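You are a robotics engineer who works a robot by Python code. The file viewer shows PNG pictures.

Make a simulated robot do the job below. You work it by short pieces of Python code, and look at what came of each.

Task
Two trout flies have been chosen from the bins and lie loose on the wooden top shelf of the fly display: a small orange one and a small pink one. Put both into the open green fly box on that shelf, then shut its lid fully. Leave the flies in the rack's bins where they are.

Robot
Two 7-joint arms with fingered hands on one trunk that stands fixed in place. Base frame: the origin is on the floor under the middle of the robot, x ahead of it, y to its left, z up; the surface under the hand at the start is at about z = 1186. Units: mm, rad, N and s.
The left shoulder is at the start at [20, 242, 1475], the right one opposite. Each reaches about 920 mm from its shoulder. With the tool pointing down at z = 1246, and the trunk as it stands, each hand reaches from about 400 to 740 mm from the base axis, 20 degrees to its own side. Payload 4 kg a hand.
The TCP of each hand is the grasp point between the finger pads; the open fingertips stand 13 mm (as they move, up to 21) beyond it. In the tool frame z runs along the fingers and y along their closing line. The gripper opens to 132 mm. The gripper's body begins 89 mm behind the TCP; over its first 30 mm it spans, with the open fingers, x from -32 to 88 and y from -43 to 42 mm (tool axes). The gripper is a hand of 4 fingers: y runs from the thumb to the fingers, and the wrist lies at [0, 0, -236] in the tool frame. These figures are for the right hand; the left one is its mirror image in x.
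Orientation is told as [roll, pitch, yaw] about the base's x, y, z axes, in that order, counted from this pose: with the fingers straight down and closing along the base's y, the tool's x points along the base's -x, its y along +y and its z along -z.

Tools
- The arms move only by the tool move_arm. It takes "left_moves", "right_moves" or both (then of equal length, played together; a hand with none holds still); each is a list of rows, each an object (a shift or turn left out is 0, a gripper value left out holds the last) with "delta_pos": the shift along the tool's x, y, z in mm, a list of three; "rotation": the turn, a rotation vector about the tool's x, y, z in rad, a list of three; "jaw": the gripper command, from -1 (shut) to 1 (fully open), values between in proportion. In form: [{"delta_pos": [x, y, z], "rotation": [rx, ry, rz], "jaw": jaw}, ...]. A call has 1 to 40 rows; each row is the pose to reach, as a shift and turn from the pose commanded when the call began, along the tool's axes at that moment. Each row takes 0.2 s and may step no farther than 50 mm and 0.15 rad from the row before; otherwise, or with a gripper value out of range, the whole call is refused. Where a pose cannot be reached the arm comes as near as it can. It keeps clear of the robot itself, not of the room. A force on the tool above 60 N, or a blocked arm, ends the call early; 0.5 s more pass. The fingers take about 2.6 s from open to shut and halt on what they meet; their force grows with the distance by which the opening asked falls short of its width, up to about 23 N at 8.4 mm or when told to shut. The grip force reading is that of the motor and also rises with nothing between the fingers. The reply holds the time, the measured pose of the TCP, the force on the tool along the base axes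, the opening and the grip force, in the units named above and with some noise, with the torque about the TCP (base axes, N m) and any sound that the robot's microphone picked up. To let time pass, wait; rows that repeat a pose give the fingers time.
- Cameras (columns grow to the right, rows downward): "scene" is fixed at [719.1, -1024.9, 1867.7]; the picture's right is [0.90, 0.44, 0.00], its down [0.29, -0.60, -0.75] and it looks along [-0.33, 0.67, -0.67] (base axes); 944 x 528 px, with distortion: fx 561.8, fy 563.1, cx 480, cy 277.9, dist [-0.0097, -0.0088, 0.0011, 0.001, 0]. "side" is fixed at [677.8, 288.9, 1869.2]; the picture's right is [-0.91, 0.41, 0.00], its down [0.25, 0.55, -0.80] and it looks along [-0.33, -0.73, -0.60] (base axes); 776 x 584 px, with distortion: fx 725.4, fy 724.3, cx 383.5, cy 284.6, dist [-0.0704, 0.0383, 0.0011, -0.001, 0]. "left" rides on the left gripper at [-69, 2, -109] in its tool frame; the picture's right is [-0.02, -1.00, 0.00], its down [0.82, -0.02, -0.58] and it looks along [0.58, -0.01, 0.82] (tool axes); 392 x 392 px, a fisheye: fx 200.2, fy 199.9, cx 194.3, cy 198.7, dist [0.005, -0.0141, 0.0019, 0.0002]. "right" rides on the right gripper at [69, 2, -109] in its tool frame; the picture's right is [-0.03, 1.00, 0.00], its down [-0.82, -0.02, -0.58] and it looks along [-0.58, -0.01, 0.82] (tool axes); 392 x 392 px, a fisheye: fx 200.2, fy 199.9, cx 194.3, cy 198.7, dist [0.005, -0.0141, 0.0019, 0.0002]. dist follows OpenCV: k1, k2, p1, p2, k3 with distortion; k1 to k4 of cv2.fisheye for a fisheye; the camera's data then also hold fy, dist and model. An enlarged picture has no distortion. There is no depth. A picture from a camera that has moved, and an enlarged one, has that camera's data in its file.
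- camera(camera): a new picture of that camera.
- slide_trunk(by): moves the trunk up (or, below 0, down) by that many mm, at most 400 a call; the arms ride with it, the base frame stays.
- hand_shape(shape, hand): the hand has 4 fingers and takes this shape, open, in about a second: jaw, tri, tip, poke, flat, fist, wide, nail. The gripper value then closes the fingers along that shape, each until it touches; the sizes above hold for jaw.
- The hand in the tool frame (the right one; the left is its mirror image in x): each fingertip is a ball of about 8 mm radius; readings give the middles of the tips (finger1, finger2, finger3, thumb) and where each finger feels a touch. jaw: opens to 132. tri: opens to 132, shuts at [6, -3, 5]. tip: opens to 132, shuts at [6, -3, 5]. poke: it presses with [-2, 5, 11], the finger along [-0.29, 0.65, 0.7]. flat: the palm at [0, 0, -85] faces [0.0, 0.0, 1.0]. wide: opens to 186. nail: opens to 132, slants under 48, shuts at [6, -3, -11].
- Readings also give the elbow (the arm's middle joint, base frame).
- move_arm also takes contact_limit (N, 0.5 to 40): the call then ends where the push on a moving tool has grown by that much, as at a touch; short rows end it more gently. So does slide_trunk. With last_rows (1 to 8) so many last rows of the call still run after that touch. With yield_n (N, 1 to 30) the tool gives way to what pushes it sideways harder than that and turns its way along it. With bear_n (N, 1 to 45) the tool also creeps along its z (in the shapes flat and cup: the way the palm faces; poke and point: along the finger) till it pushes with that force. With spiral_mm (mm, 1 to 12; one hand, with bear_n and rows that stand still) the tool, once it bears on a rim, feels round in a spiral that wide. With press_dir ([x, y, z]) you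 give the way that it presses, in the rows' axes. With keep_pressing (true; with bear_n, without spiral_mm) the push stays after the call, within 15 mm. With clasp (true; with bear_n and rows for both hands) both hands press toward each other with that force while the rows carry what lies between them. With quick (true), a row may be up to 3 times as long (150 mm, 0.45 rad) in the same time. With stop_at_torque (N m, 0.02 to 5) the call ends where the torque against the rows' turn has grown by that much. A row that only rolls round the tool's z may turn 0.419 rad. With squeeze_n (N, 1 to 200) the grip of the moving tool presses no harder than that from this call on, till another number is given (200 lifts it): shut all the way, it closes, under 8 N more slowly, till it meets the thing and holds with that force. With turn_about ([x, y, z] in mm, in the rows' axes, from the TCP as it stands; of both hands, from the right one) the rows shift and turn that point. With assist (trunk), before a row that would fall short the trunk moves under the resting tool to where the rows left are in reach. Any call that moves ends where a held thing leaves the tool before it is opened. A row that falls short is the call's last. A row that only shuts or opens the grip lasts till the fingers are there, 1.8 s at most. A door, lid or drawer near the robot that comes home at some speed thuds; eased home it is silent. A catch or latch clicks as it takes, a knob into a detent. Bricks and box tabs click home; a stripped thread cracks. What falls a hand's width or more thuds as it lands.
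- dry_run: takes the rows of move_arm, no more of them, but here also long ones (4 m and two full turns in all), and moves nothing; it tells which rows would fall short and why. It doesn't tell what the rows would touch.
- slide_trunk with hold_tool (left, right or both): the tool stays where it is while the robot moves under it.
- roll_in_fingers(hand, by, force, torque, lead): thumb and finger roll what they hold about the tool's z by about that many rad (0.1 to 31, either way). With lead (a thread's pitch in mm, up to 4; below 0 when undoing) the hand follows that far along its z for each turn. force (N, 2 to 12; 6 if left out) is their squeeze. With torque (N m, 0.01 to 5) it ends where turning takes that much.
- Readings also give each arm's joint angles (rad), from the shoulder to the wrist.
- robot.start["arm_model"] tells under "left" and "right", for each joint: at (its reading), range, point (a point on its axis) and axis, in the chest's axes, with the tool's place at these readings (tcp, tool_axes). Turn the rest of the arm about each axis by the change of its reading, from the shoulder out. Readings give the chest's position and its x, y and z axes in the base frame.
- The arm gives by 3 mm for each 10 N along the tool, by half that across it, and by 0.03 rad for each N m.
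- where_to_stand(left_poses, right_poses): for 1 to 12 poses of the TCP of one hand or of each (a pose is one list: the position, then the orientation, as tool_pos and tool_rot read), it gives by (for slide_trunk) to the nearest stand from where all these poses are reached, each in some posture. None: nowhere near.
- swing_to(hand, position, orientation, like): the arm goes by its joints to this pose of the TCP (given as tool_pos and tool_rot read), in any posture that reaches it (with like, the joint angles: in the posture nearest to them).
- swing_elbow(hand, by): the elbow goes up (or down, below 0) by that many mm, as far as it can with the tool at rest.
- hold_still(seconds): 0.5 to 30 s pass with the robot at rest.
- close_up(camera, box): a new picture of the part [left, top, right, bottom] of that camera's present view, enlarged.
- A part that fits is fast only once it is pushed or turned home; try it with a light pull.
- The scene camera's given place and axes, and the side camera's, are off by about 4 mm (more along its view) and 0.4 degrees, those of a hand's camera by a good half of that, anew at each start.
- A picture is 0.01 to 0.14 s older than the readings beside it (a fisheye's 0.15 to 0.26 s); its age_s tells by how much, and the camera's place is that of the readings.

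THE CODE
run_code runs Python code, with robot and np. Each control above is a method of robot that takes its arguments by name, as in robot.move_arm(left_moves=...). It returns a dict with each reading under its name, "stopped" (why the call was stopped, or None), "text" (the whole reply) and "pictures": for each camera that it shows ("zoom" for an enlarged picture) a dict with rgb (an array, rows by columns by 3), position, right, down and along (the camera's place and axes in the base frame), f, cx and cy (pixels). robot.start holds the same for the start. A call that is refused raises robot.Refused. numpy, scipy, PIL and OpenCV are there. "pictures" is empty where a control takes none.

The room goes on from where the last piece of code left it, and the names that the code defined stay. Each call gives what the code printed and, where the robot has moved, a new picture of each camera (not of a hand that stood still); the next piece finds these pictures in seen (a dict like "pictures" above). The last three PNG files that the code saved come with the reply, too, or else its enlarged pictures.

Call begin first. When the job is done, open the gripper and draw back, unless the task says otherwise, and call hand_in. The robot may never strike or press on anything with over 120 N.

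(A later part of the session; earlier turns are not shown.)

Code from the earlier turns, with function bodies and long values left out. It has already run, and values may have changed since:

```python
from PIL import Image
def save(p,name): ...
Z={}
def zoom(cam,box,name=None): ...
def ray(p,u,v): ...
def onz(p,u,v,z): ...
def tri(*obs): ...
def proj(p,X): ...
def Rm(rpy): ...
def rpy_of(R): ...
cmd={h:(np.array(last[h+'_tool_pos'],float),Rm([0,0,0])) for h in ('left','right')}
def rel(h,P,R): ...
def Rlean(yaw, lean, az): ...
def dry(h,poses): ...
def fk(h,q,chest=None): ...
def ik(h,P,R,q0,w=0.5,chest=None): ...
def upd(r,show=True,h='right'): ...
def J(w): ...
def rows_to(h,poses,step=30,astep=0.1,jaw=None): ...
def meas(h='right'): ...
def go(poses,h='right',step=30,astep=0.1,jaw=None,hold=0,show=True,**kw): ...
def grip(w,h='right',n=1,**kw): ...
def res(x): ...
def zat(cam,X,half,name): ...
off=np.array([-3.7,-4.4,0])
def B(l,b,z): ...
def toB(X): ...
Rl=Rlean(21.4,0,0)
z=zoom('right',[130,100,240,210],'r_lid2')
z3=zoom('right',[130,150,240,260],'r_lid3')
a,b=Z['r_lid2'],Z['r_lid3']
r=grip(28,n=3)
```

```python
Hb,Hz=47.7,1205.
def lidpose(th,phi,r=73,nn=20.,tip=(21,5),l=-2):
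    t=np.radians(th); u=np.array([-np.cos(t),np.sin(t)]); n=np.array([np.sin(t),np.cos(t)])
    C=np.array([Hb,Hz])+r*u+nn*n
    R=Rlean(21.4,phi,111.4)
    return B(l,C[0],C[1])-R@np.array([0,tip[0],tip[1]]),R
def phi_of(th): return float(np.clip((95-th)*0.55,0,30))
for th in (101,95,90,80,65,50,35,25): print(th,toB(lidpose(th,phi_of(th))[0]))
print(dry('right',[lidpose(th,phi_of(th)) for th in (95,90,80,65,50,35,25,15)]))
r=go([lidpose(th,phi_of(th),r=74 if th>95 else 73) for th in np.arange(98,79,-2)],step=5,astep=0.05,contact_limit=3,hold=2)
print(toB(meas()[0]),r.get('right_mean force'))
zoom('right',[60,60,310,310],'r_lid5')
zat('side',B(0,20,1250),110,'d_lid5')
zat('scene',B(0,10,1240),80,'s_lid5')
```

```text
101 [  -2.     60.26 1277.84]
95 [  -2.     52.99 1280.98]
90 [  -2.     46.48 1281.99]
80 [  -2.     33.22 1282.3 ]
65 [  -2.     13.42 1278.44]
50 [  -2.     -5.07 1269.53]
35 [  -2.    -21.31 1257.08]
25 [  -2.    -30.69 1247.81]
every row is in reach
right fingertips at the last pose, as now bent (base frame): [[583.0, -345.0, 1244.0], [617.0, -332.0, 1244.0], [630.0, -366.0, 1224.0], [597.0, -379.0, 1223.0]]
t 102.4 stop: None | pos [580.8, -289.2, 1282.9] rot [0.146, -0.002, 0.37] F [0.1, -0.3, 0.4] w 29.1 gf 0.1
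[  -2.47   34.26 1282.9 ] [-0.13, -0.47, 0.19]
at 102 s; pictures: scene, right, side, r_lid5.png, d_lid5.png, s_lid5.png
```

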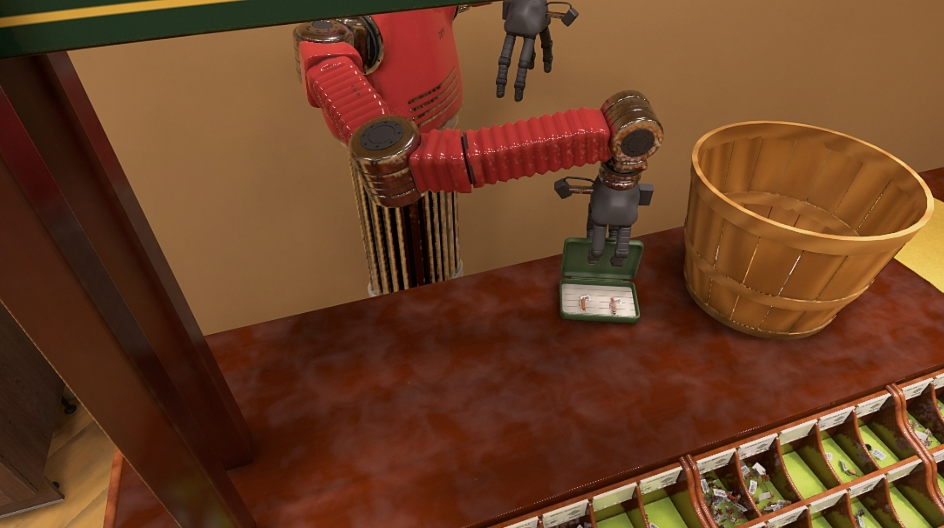

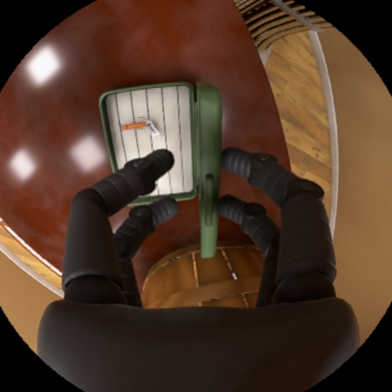

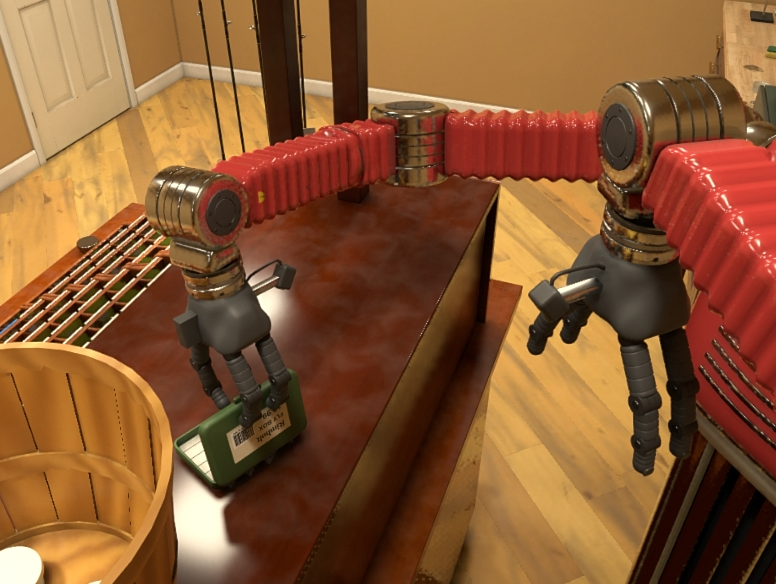

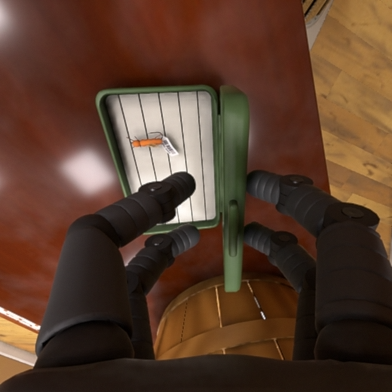

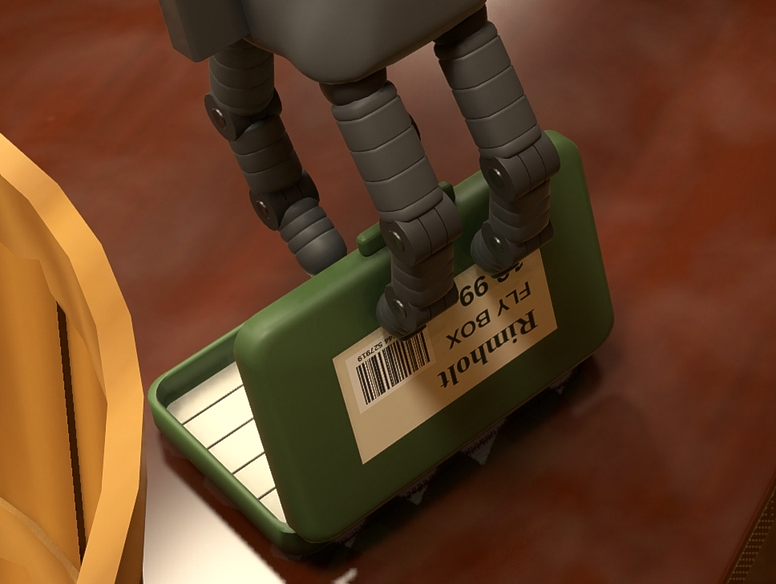

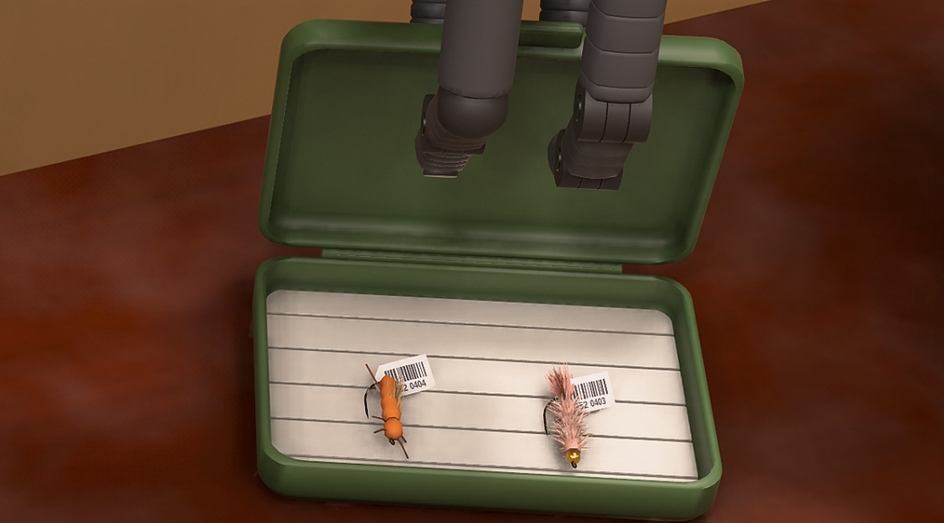

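```python
r=go([lidpose(th,phi_of(th)) for th in np.arange(78,49,-2)],step=5,astep=0.05,contact_limit=3,hold=3)
print(toB(meas()[0]),r.get('right_mean force'))
zoom('right',[60,60,310,310],'r_lid6')
zat('side',B(0,20,1250),110,'d_lid6')
zat('scene',B(0,10,1240),80,'s_lid6')
```

```text
t 106.2 stop: None | pos [596.9, -325.0, 1270.2] rot [0.429, -0.008, 0.37] F [-0.7, 0.6, 0.4] w 29.1 gf 0.1
[  -0.54   -4.94 1270.2 ] [-0.16, 0.34, 0.15]
at 106 s; pictures: scene, right, side, r_lid6.png, d_lid6.png, s_lid6.png
```

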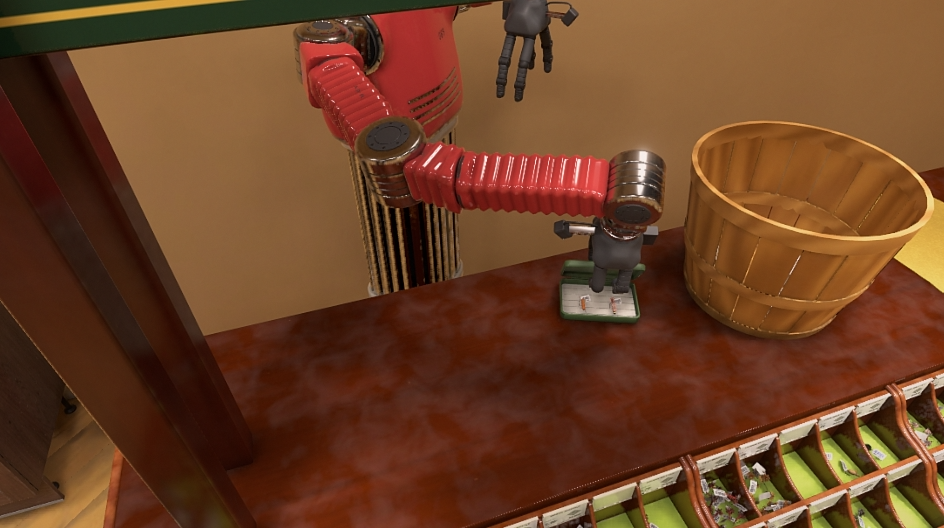

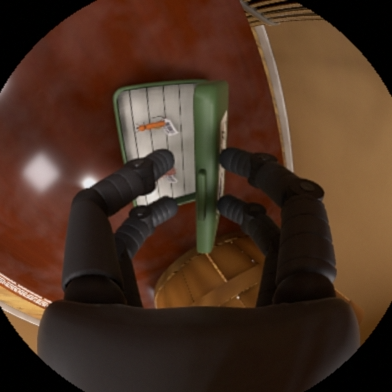

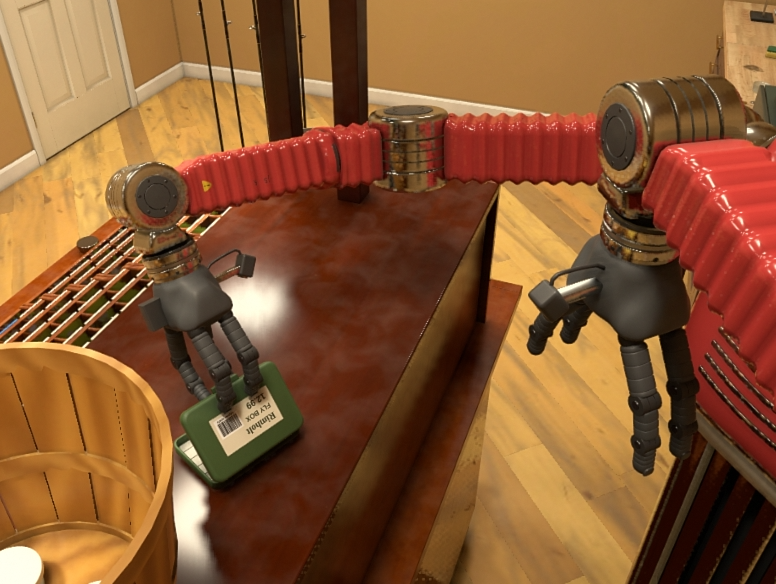

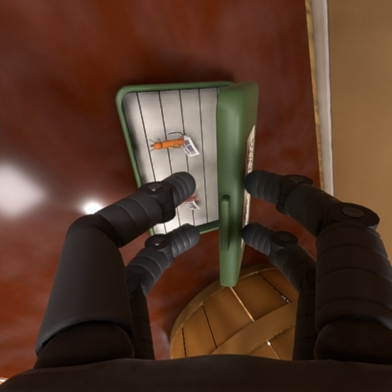

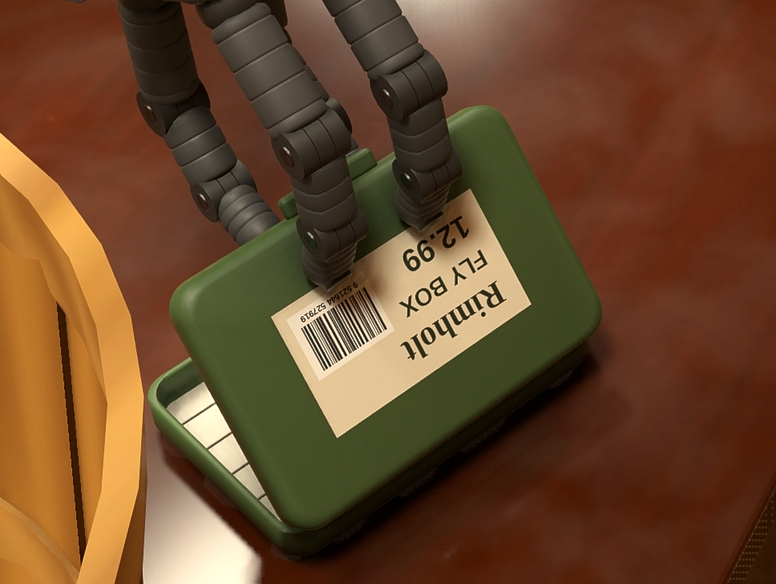

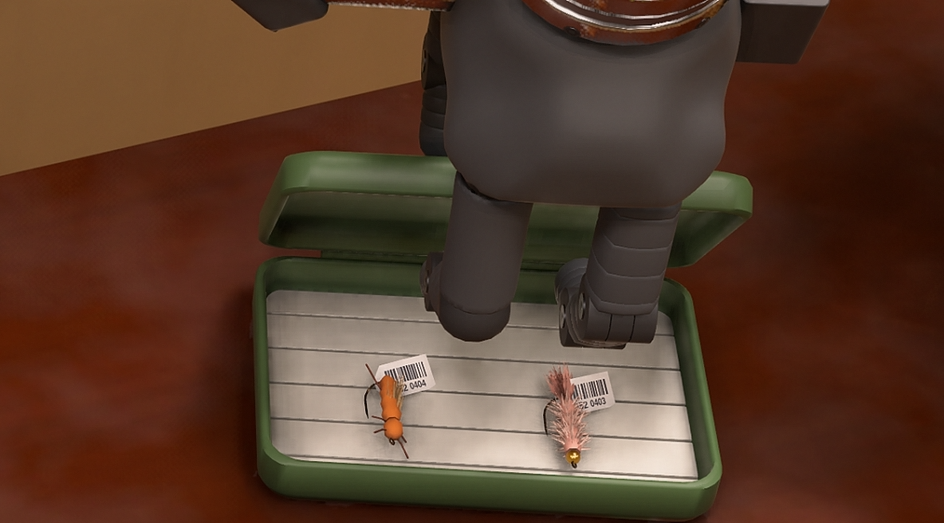

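```python
r=go([lidpose(th,phi_of(th)) for th in np.arange(48,35,-2)],step=5,astep=0.05,contact_limit=3)
P,R=cmd['right']
r=go([(P-40*R[:,2],R)],step=5,contact_limit=3)
r=go([(B(-2,-5,1305),Rl)],step=10,astep=0.08)
r=grip(0,n=5,squeeze_n=12)
print(toB(meas()[0]),r['right_fingertips'])
zoom('right',[60,60,310,310],'r_lid7')
zat('side',B(0,0,1240),110,'d_lid7')
zat('scene',B(0,0,1240),80,'s_lid7')
```

```text
t 108.0 stop: None | pos [600.6, -341.3, 1259.2] rot [0.52, -0.004, 0.371] F [0.5, 0.4, -0.2] w 29.1 gf 0.0
t 110.0 stop: None | pos [608.3, -358.5, 1294.1] rot [0.52, -0.004, 0.371] F [0.9, 0.2, -0.3] w 29.1 gf 0.1
t 111.9 stop: None | pos [596.5, -325.4, 1306.1] rot [-0.002, -0.004, 0.373] F [0.8, -0.1, -0.1] w 29.1 gf 0.1
t 114.2 stop: None | pos [596.4, -325.6, 1306.1] rot [0.002, -0.004, 0.373] F [0.1, 0.1, -0.1] w 0.0 gf 12.0
[  -1.23   -5.32 1306.1 ] [[18.5, 6.6, 5.5], [-17.9, 4.3, 5.2], [-17.7, -7.2, 5.0], [18.5, -3.8, 4.7]]
at 114 s; pictures: scene, right, side, r_lid7.png, d_lid7.png, s_lid7.png
```

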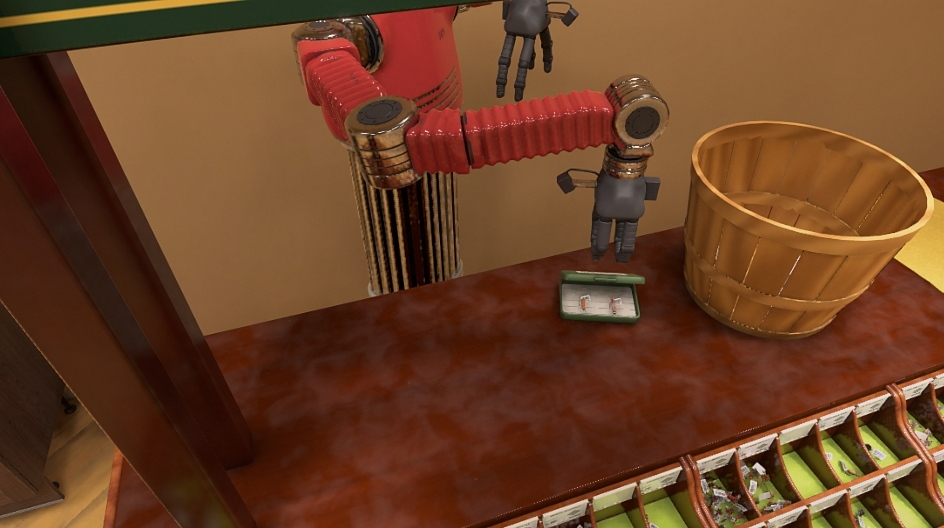

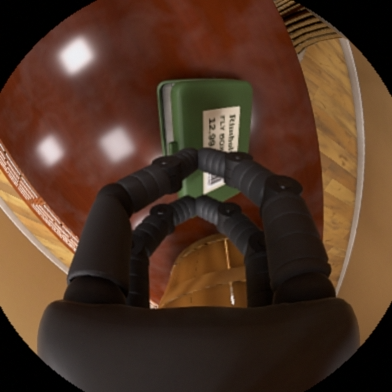

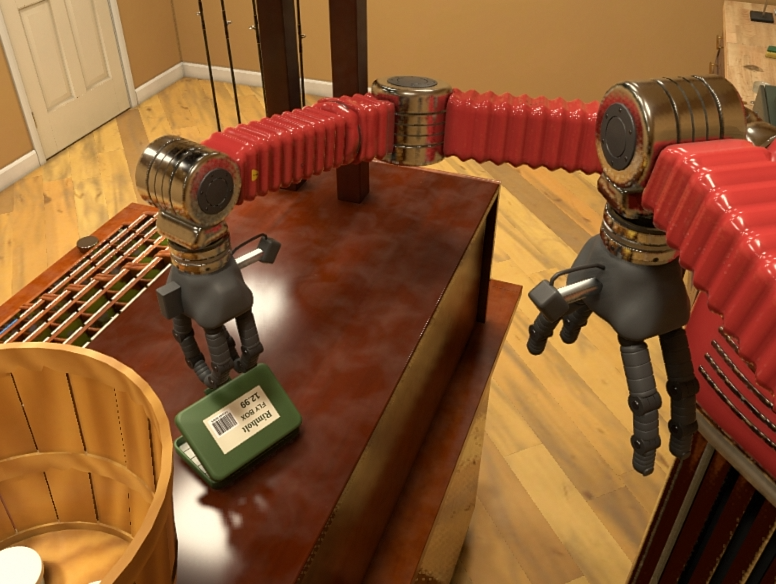

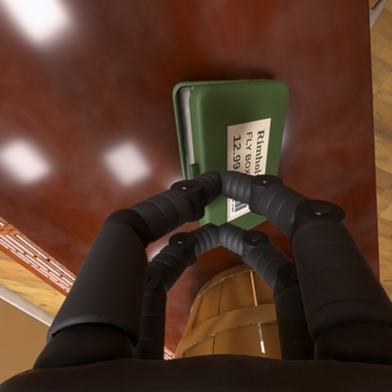

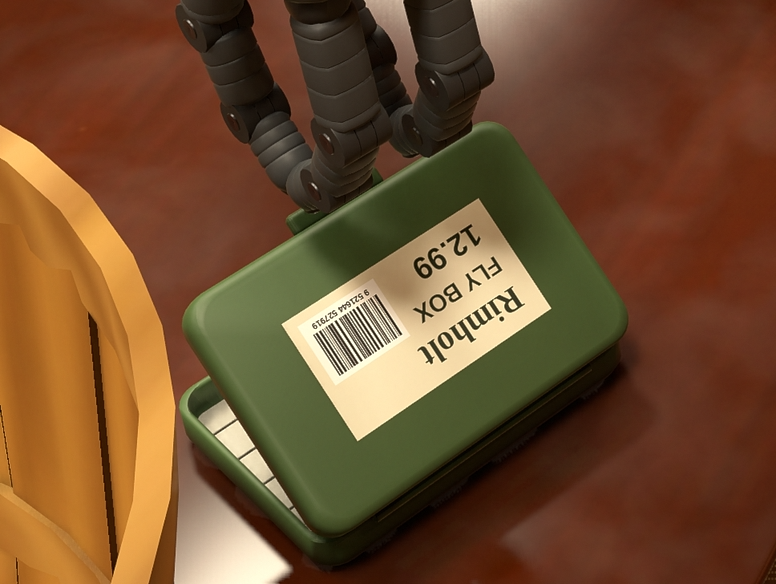

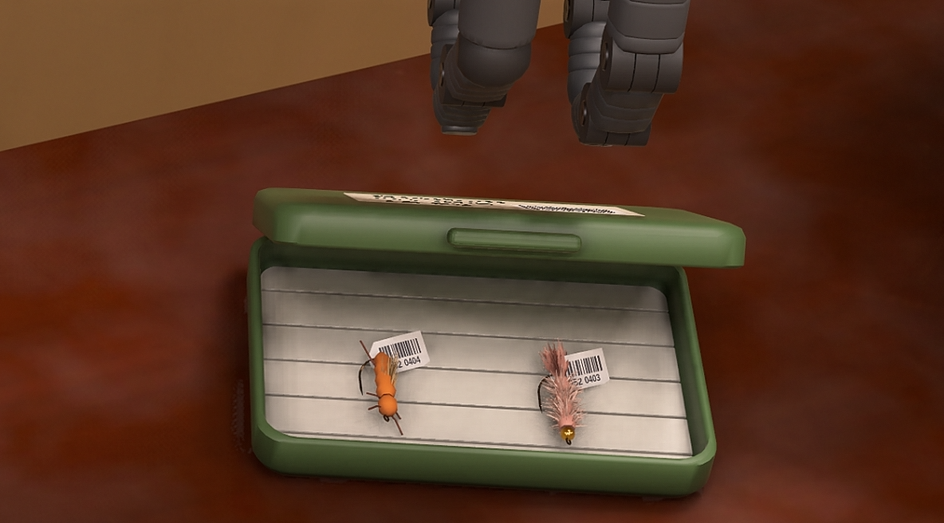

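```python
def pp(th,r=72): return lidpose(th,0,r=r,nn=20,tip=(-6,5))
for th in (42,36,20,10,0): print(th,toB(pp(th)[0]))
r=go([pp(44)],step=8,contact_limit=3)
r=go([pp(th) for th in np.arange(42,7,-2)],step=5,contact_limit=3)
r=go([pp(th) for th in np.arange(7,-3,-1)],step=5,contact_limit=3)
print(toB(meas()[0]))
print('\n'.join(l for l in r['text'].split('\n') if not l.startswith('left')))
zat('side',B(0,0,1220),100,'d_lid8')
zat('scene',B(0,0,1220),70,'s_lid8')
```

```text
42 [  -2.     13.58 1273.04]
36 [  -2.      7.21 1268.5 ]
20 [  -2.     -7.12 1253.42]
10 [  -2.    -13.73 1242.2 ]
0 [  -2.   -18.3 1230. ]
t 116.1 stop: None | pos [588.8, -305.8, 1273.7] rot [0.001, -0.004, 0.373] F [-0.1, -0.2, 0.4] w 0.0 gf 12.5
t 120.1 stop: None | pos [598.9, -335.9, 1240.6] rot [0.002, -0.004, 0.373] F [0.2, 0.8, -0.3] w 0.0 gf 11.9
t 122.2 stop: None | pos [601.3, -338.1, 1229.9] rot [0.002, -0.006, 0.373] F [-1.2, 0.0, 2.3] w 0.0 gf 12.1
   >> heard: click
[  -1.22  -18.75 1229.9 ]
t: 122.2
right_tool_pos: [601.3, -338.1, 1229.9]
right_tool_rot: [0.002, -0.006, 0.373]
right_contact_force: [-1.2, 0.0, 2.3]
right_ft_torque: [0.0, -0.02, 0.02]
right_grip_width: 0.0
right_grip_force: 12.1
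right_shape: jaw
right_fingertips: [[18.5, 6.6, 5.5], [-17.9, 4.3, 5.2], [-17.7, -7.2, 5.0], [18.5, -3.8, 4.7]]
right_joint angles: [1.438, 0.759, -1.415, 1.251, -1.682, 1.593, 1.682]
right_elbow: [294.7, -463.0, 1464.0]
right joints allow a turn about the tool's z of: [1.222, -4.538]
trunk travel left (down, up): [-720.0, 35.0]
chest position: [1.7, 0.3, 1492.3]
chest axes: [[1.0, 0.0, -0.0012], [0.0, 1.0, 0.0], [0.0012, 0.0, 1.0]]
heard: click
at 122 s; pictures: scene, right, side, d_lid8.png, s_lid8.png
```

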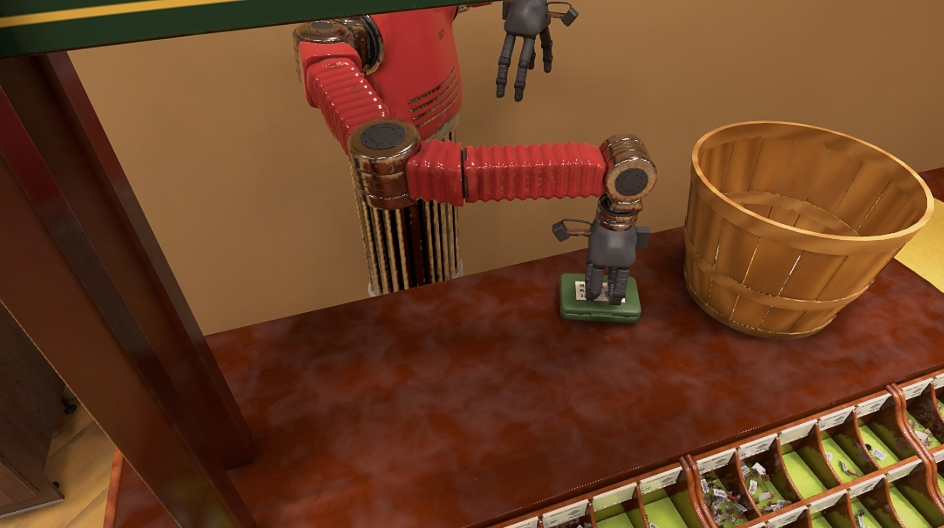

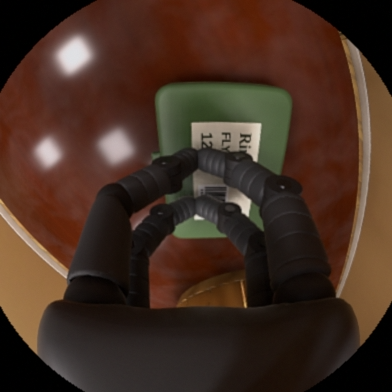

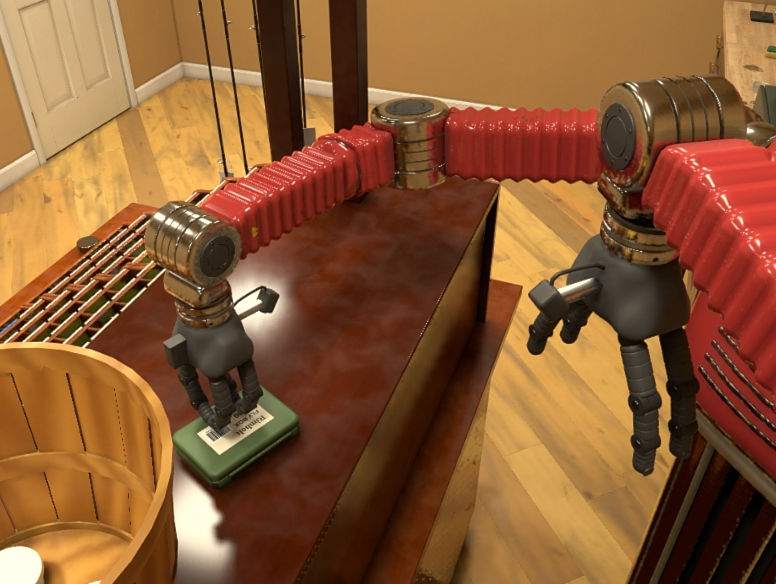

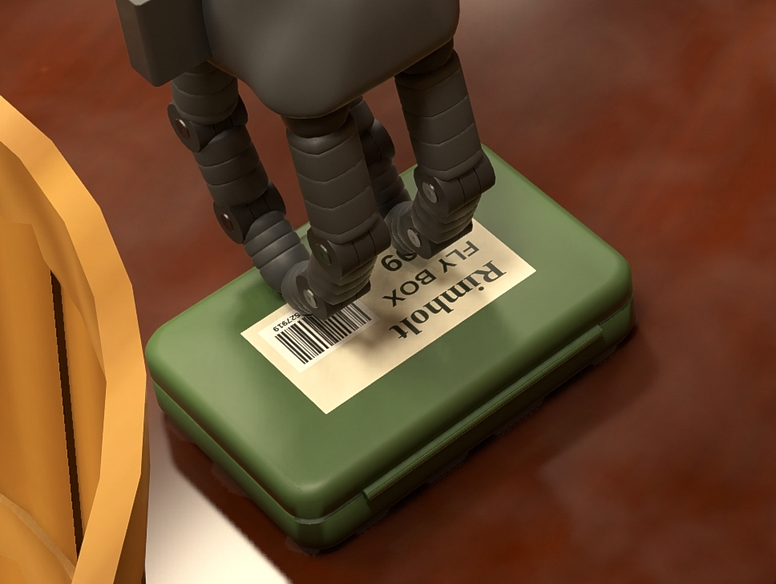

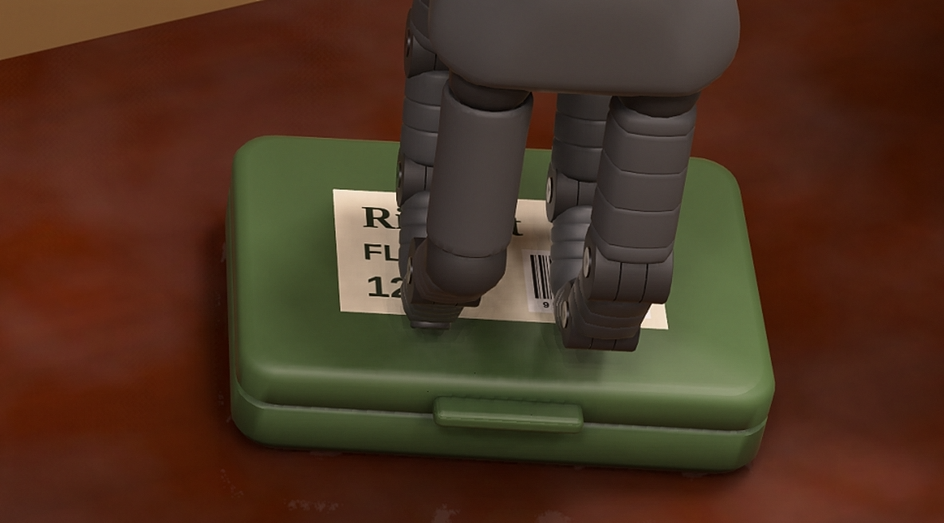

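```python
r=upd(robot.move_arm(right_moves=[{}]*10,bear_n=10)); cmd['right']=meas()
print(toB(meas()[0]),r.get('right_mean force'),r['right_fingertips'])
zat('scene',B(0,0,1220),70,'s_lid9')
P=cmd['right'][0]
r=go([(P+[0,0,20],Rl)],step=5)
r=go([(P+[0,0,70],Rl)],step=15,hold=2)
zat('scene',B(0,0,1220),70,'s_lid10')
zat('side',B(0,0,1220),80,'d_lid10')
```

```text
t 124.4 stop: None | pos [601.3, -338.1, 1229.6] rot [0.001, -0.007, 0.374] F [-0.5, -0.6, 11.3] w 0.0 gf 12.2
[  -1.22  -18.75 1229.6 ] [-0.34, -0.13, 9.03] [[18.5, 6.6, 5.5], [-17.9, 4.3, 5.2], [-17.7, -7.2, 5.0], [18.5, -3.8, 4.7]]
t 125.8 stop: None | pos [600.8, -337.2, 1244.5] rot [0.0, 0.005, 0.373] F [-0.6, 0.5, 0.1] w 0.0 gf 12.7
   (cmd reset to measured)
t 127.3 stop: None | pos [601.7, -339.4, 1297.6] rot [0.0, -0.003, 0.371] F [-0.7, -0.2, -1.3] w 0.0 gf 11.9
at 127 s; pictures: scene, right, side, s_lid9.png, s_lid10.png, d_lid10.png
```

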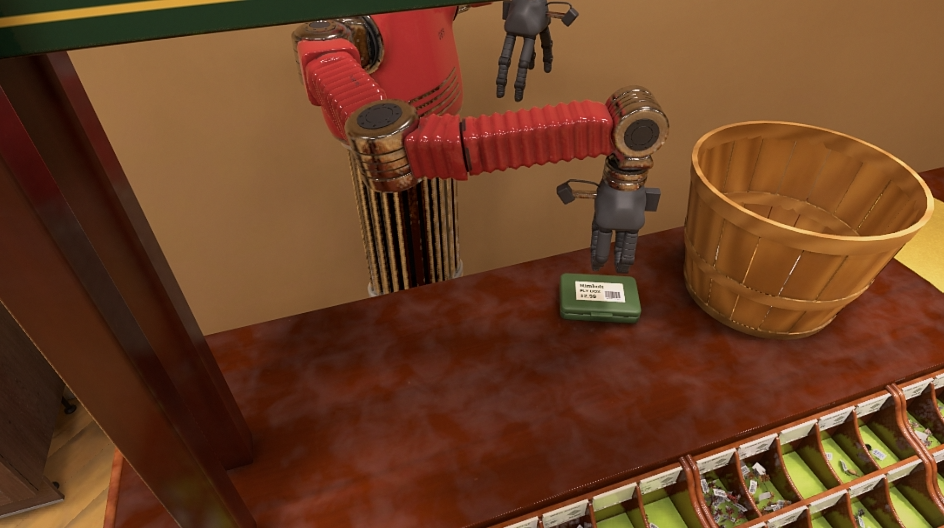

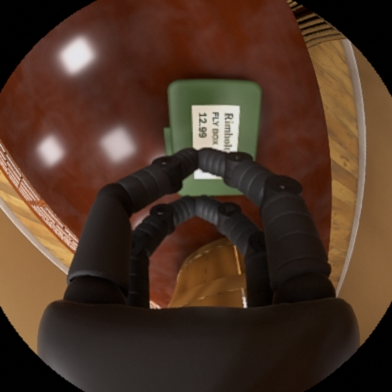

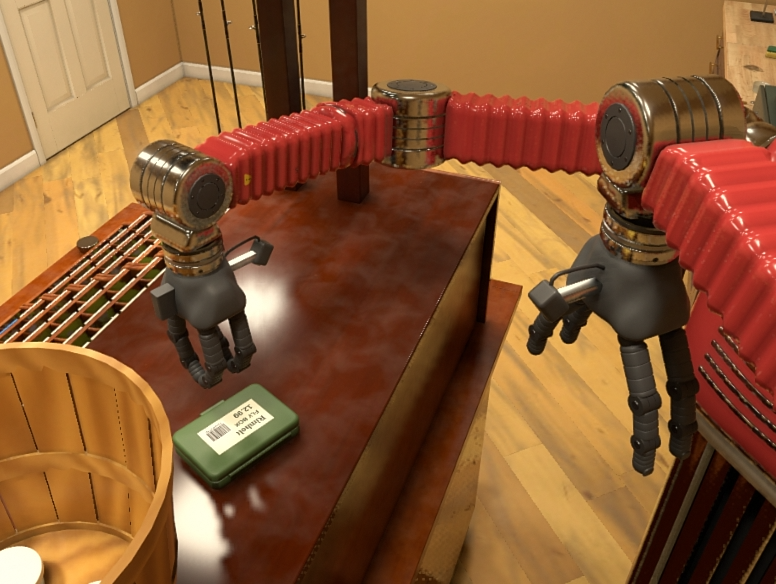

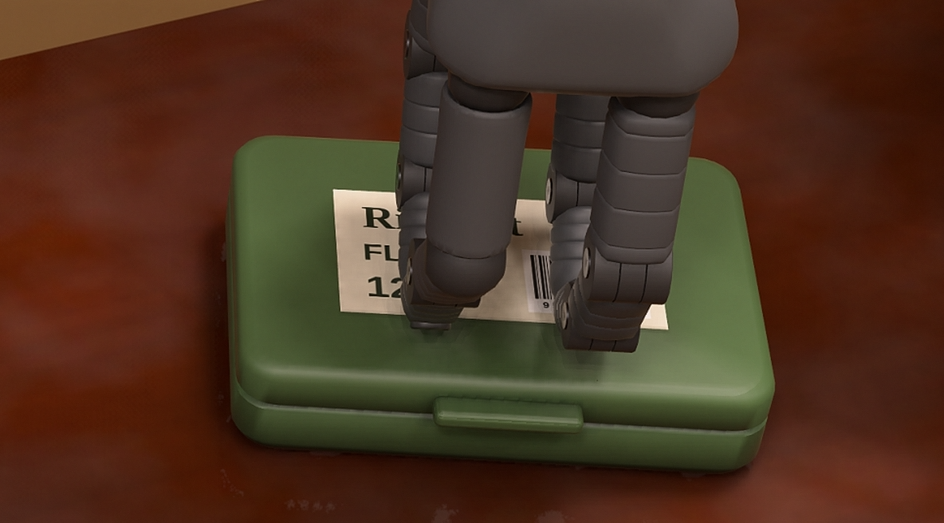

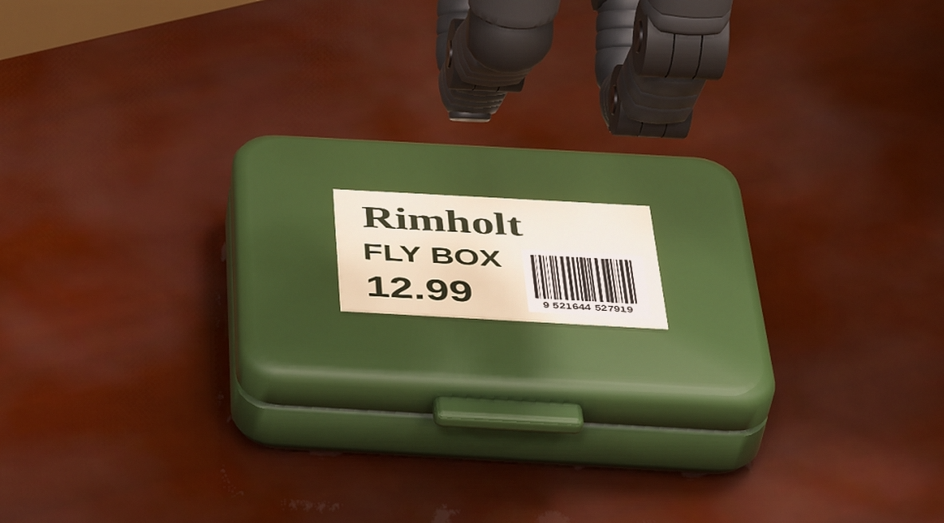

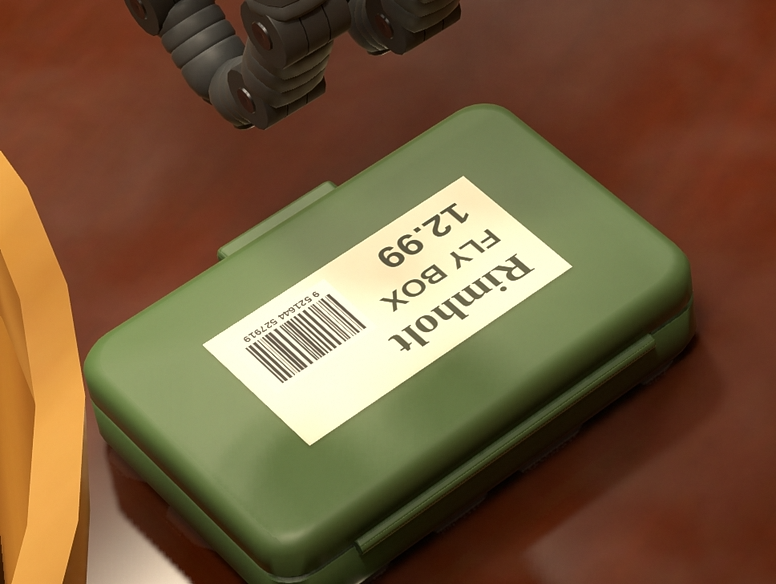

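```python
a,b=Z['s_lid10'],Z['d_lid10']
for n,u1,u2 in [('back L',(333,189),(572,266)),('back R',(650,206),(310,445)),('front R',(668,329),(203,345)),('front L',(340,311),(464,177))]:
    X,e=tri((a,*u1),(b,*u2)); print(n,toB(X+off),e)
r=go([([520,-410,1335],Rl),([400,-450,1360],Rl)],step=25)
r=grip(132,n=4,squeeze_n=200)
r=upd(robot.hold_still(seconds=2))
zat('scene',B(0,0,1220),70,'s_end')
zoom('scene',[470,330,944,528],'s_bins')
```

```text
back L [ -40.61   22.7  1220.76] [1.11, 1.11]
back R [  39.21   22.6  1220.63] [1.33, 1.33]
front R [  38.94  -22.22 1220.37] [1.09, 1.09]
front L [ -40.88  -21.92 1220.29] [0.98, 0.98]
t 130.0 stop: None | pos [399.6, -451.5, 1359.8] rot [-0.002, -0.003, 0.371] F [0.0, -0.1, 0.4] w 0.0 gf 12.4
t 132.0 stop: None | pos [399.2, -451.6, 1359.9] rot [-0.002, -0.003, 0.371] F [-1.0, -0.6, -0.2] w 131.4 gf 0.0
t 134.0 stop: None | pos [399.3, -451.6, 1359.9] rot [-0.002, -0.003, 0.371] F [-0.4, 0.0, -0.2] w 131.4 gf 0.0
at 134 s; pictures: scene, right, side, s_end.png, s_bins.png
```

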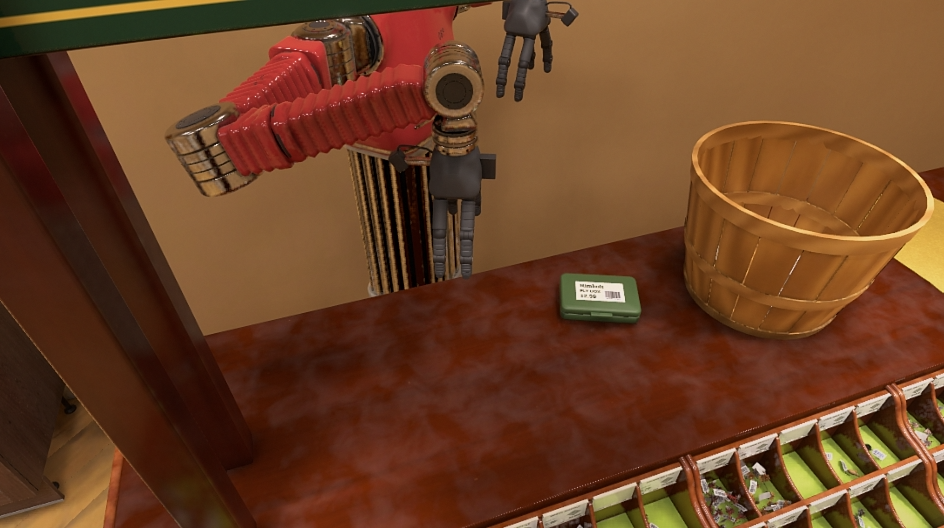

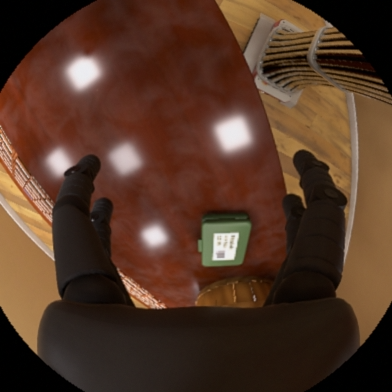

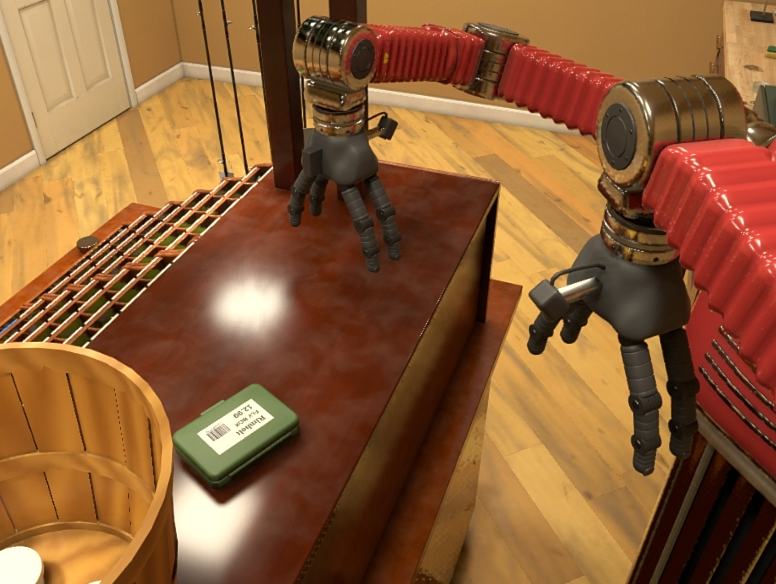

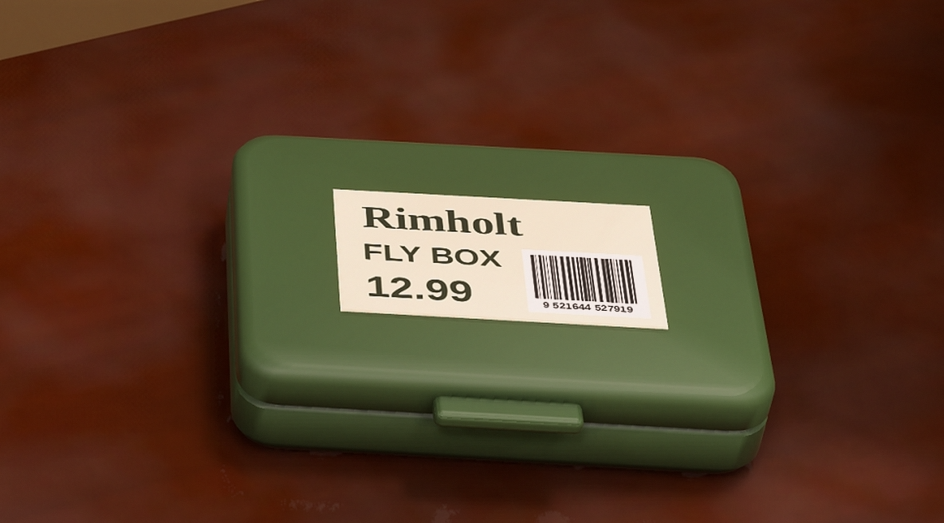

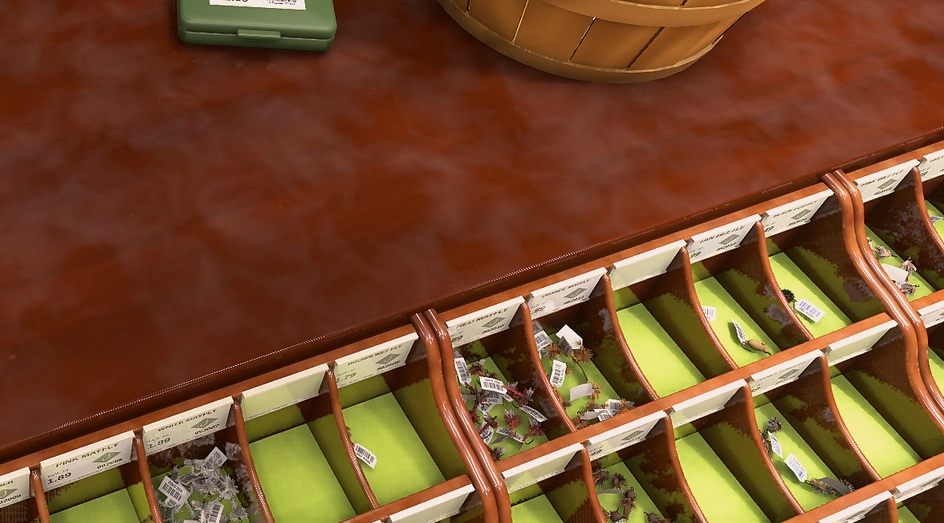

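Request:
hand_in()

```text
Handed in.
```

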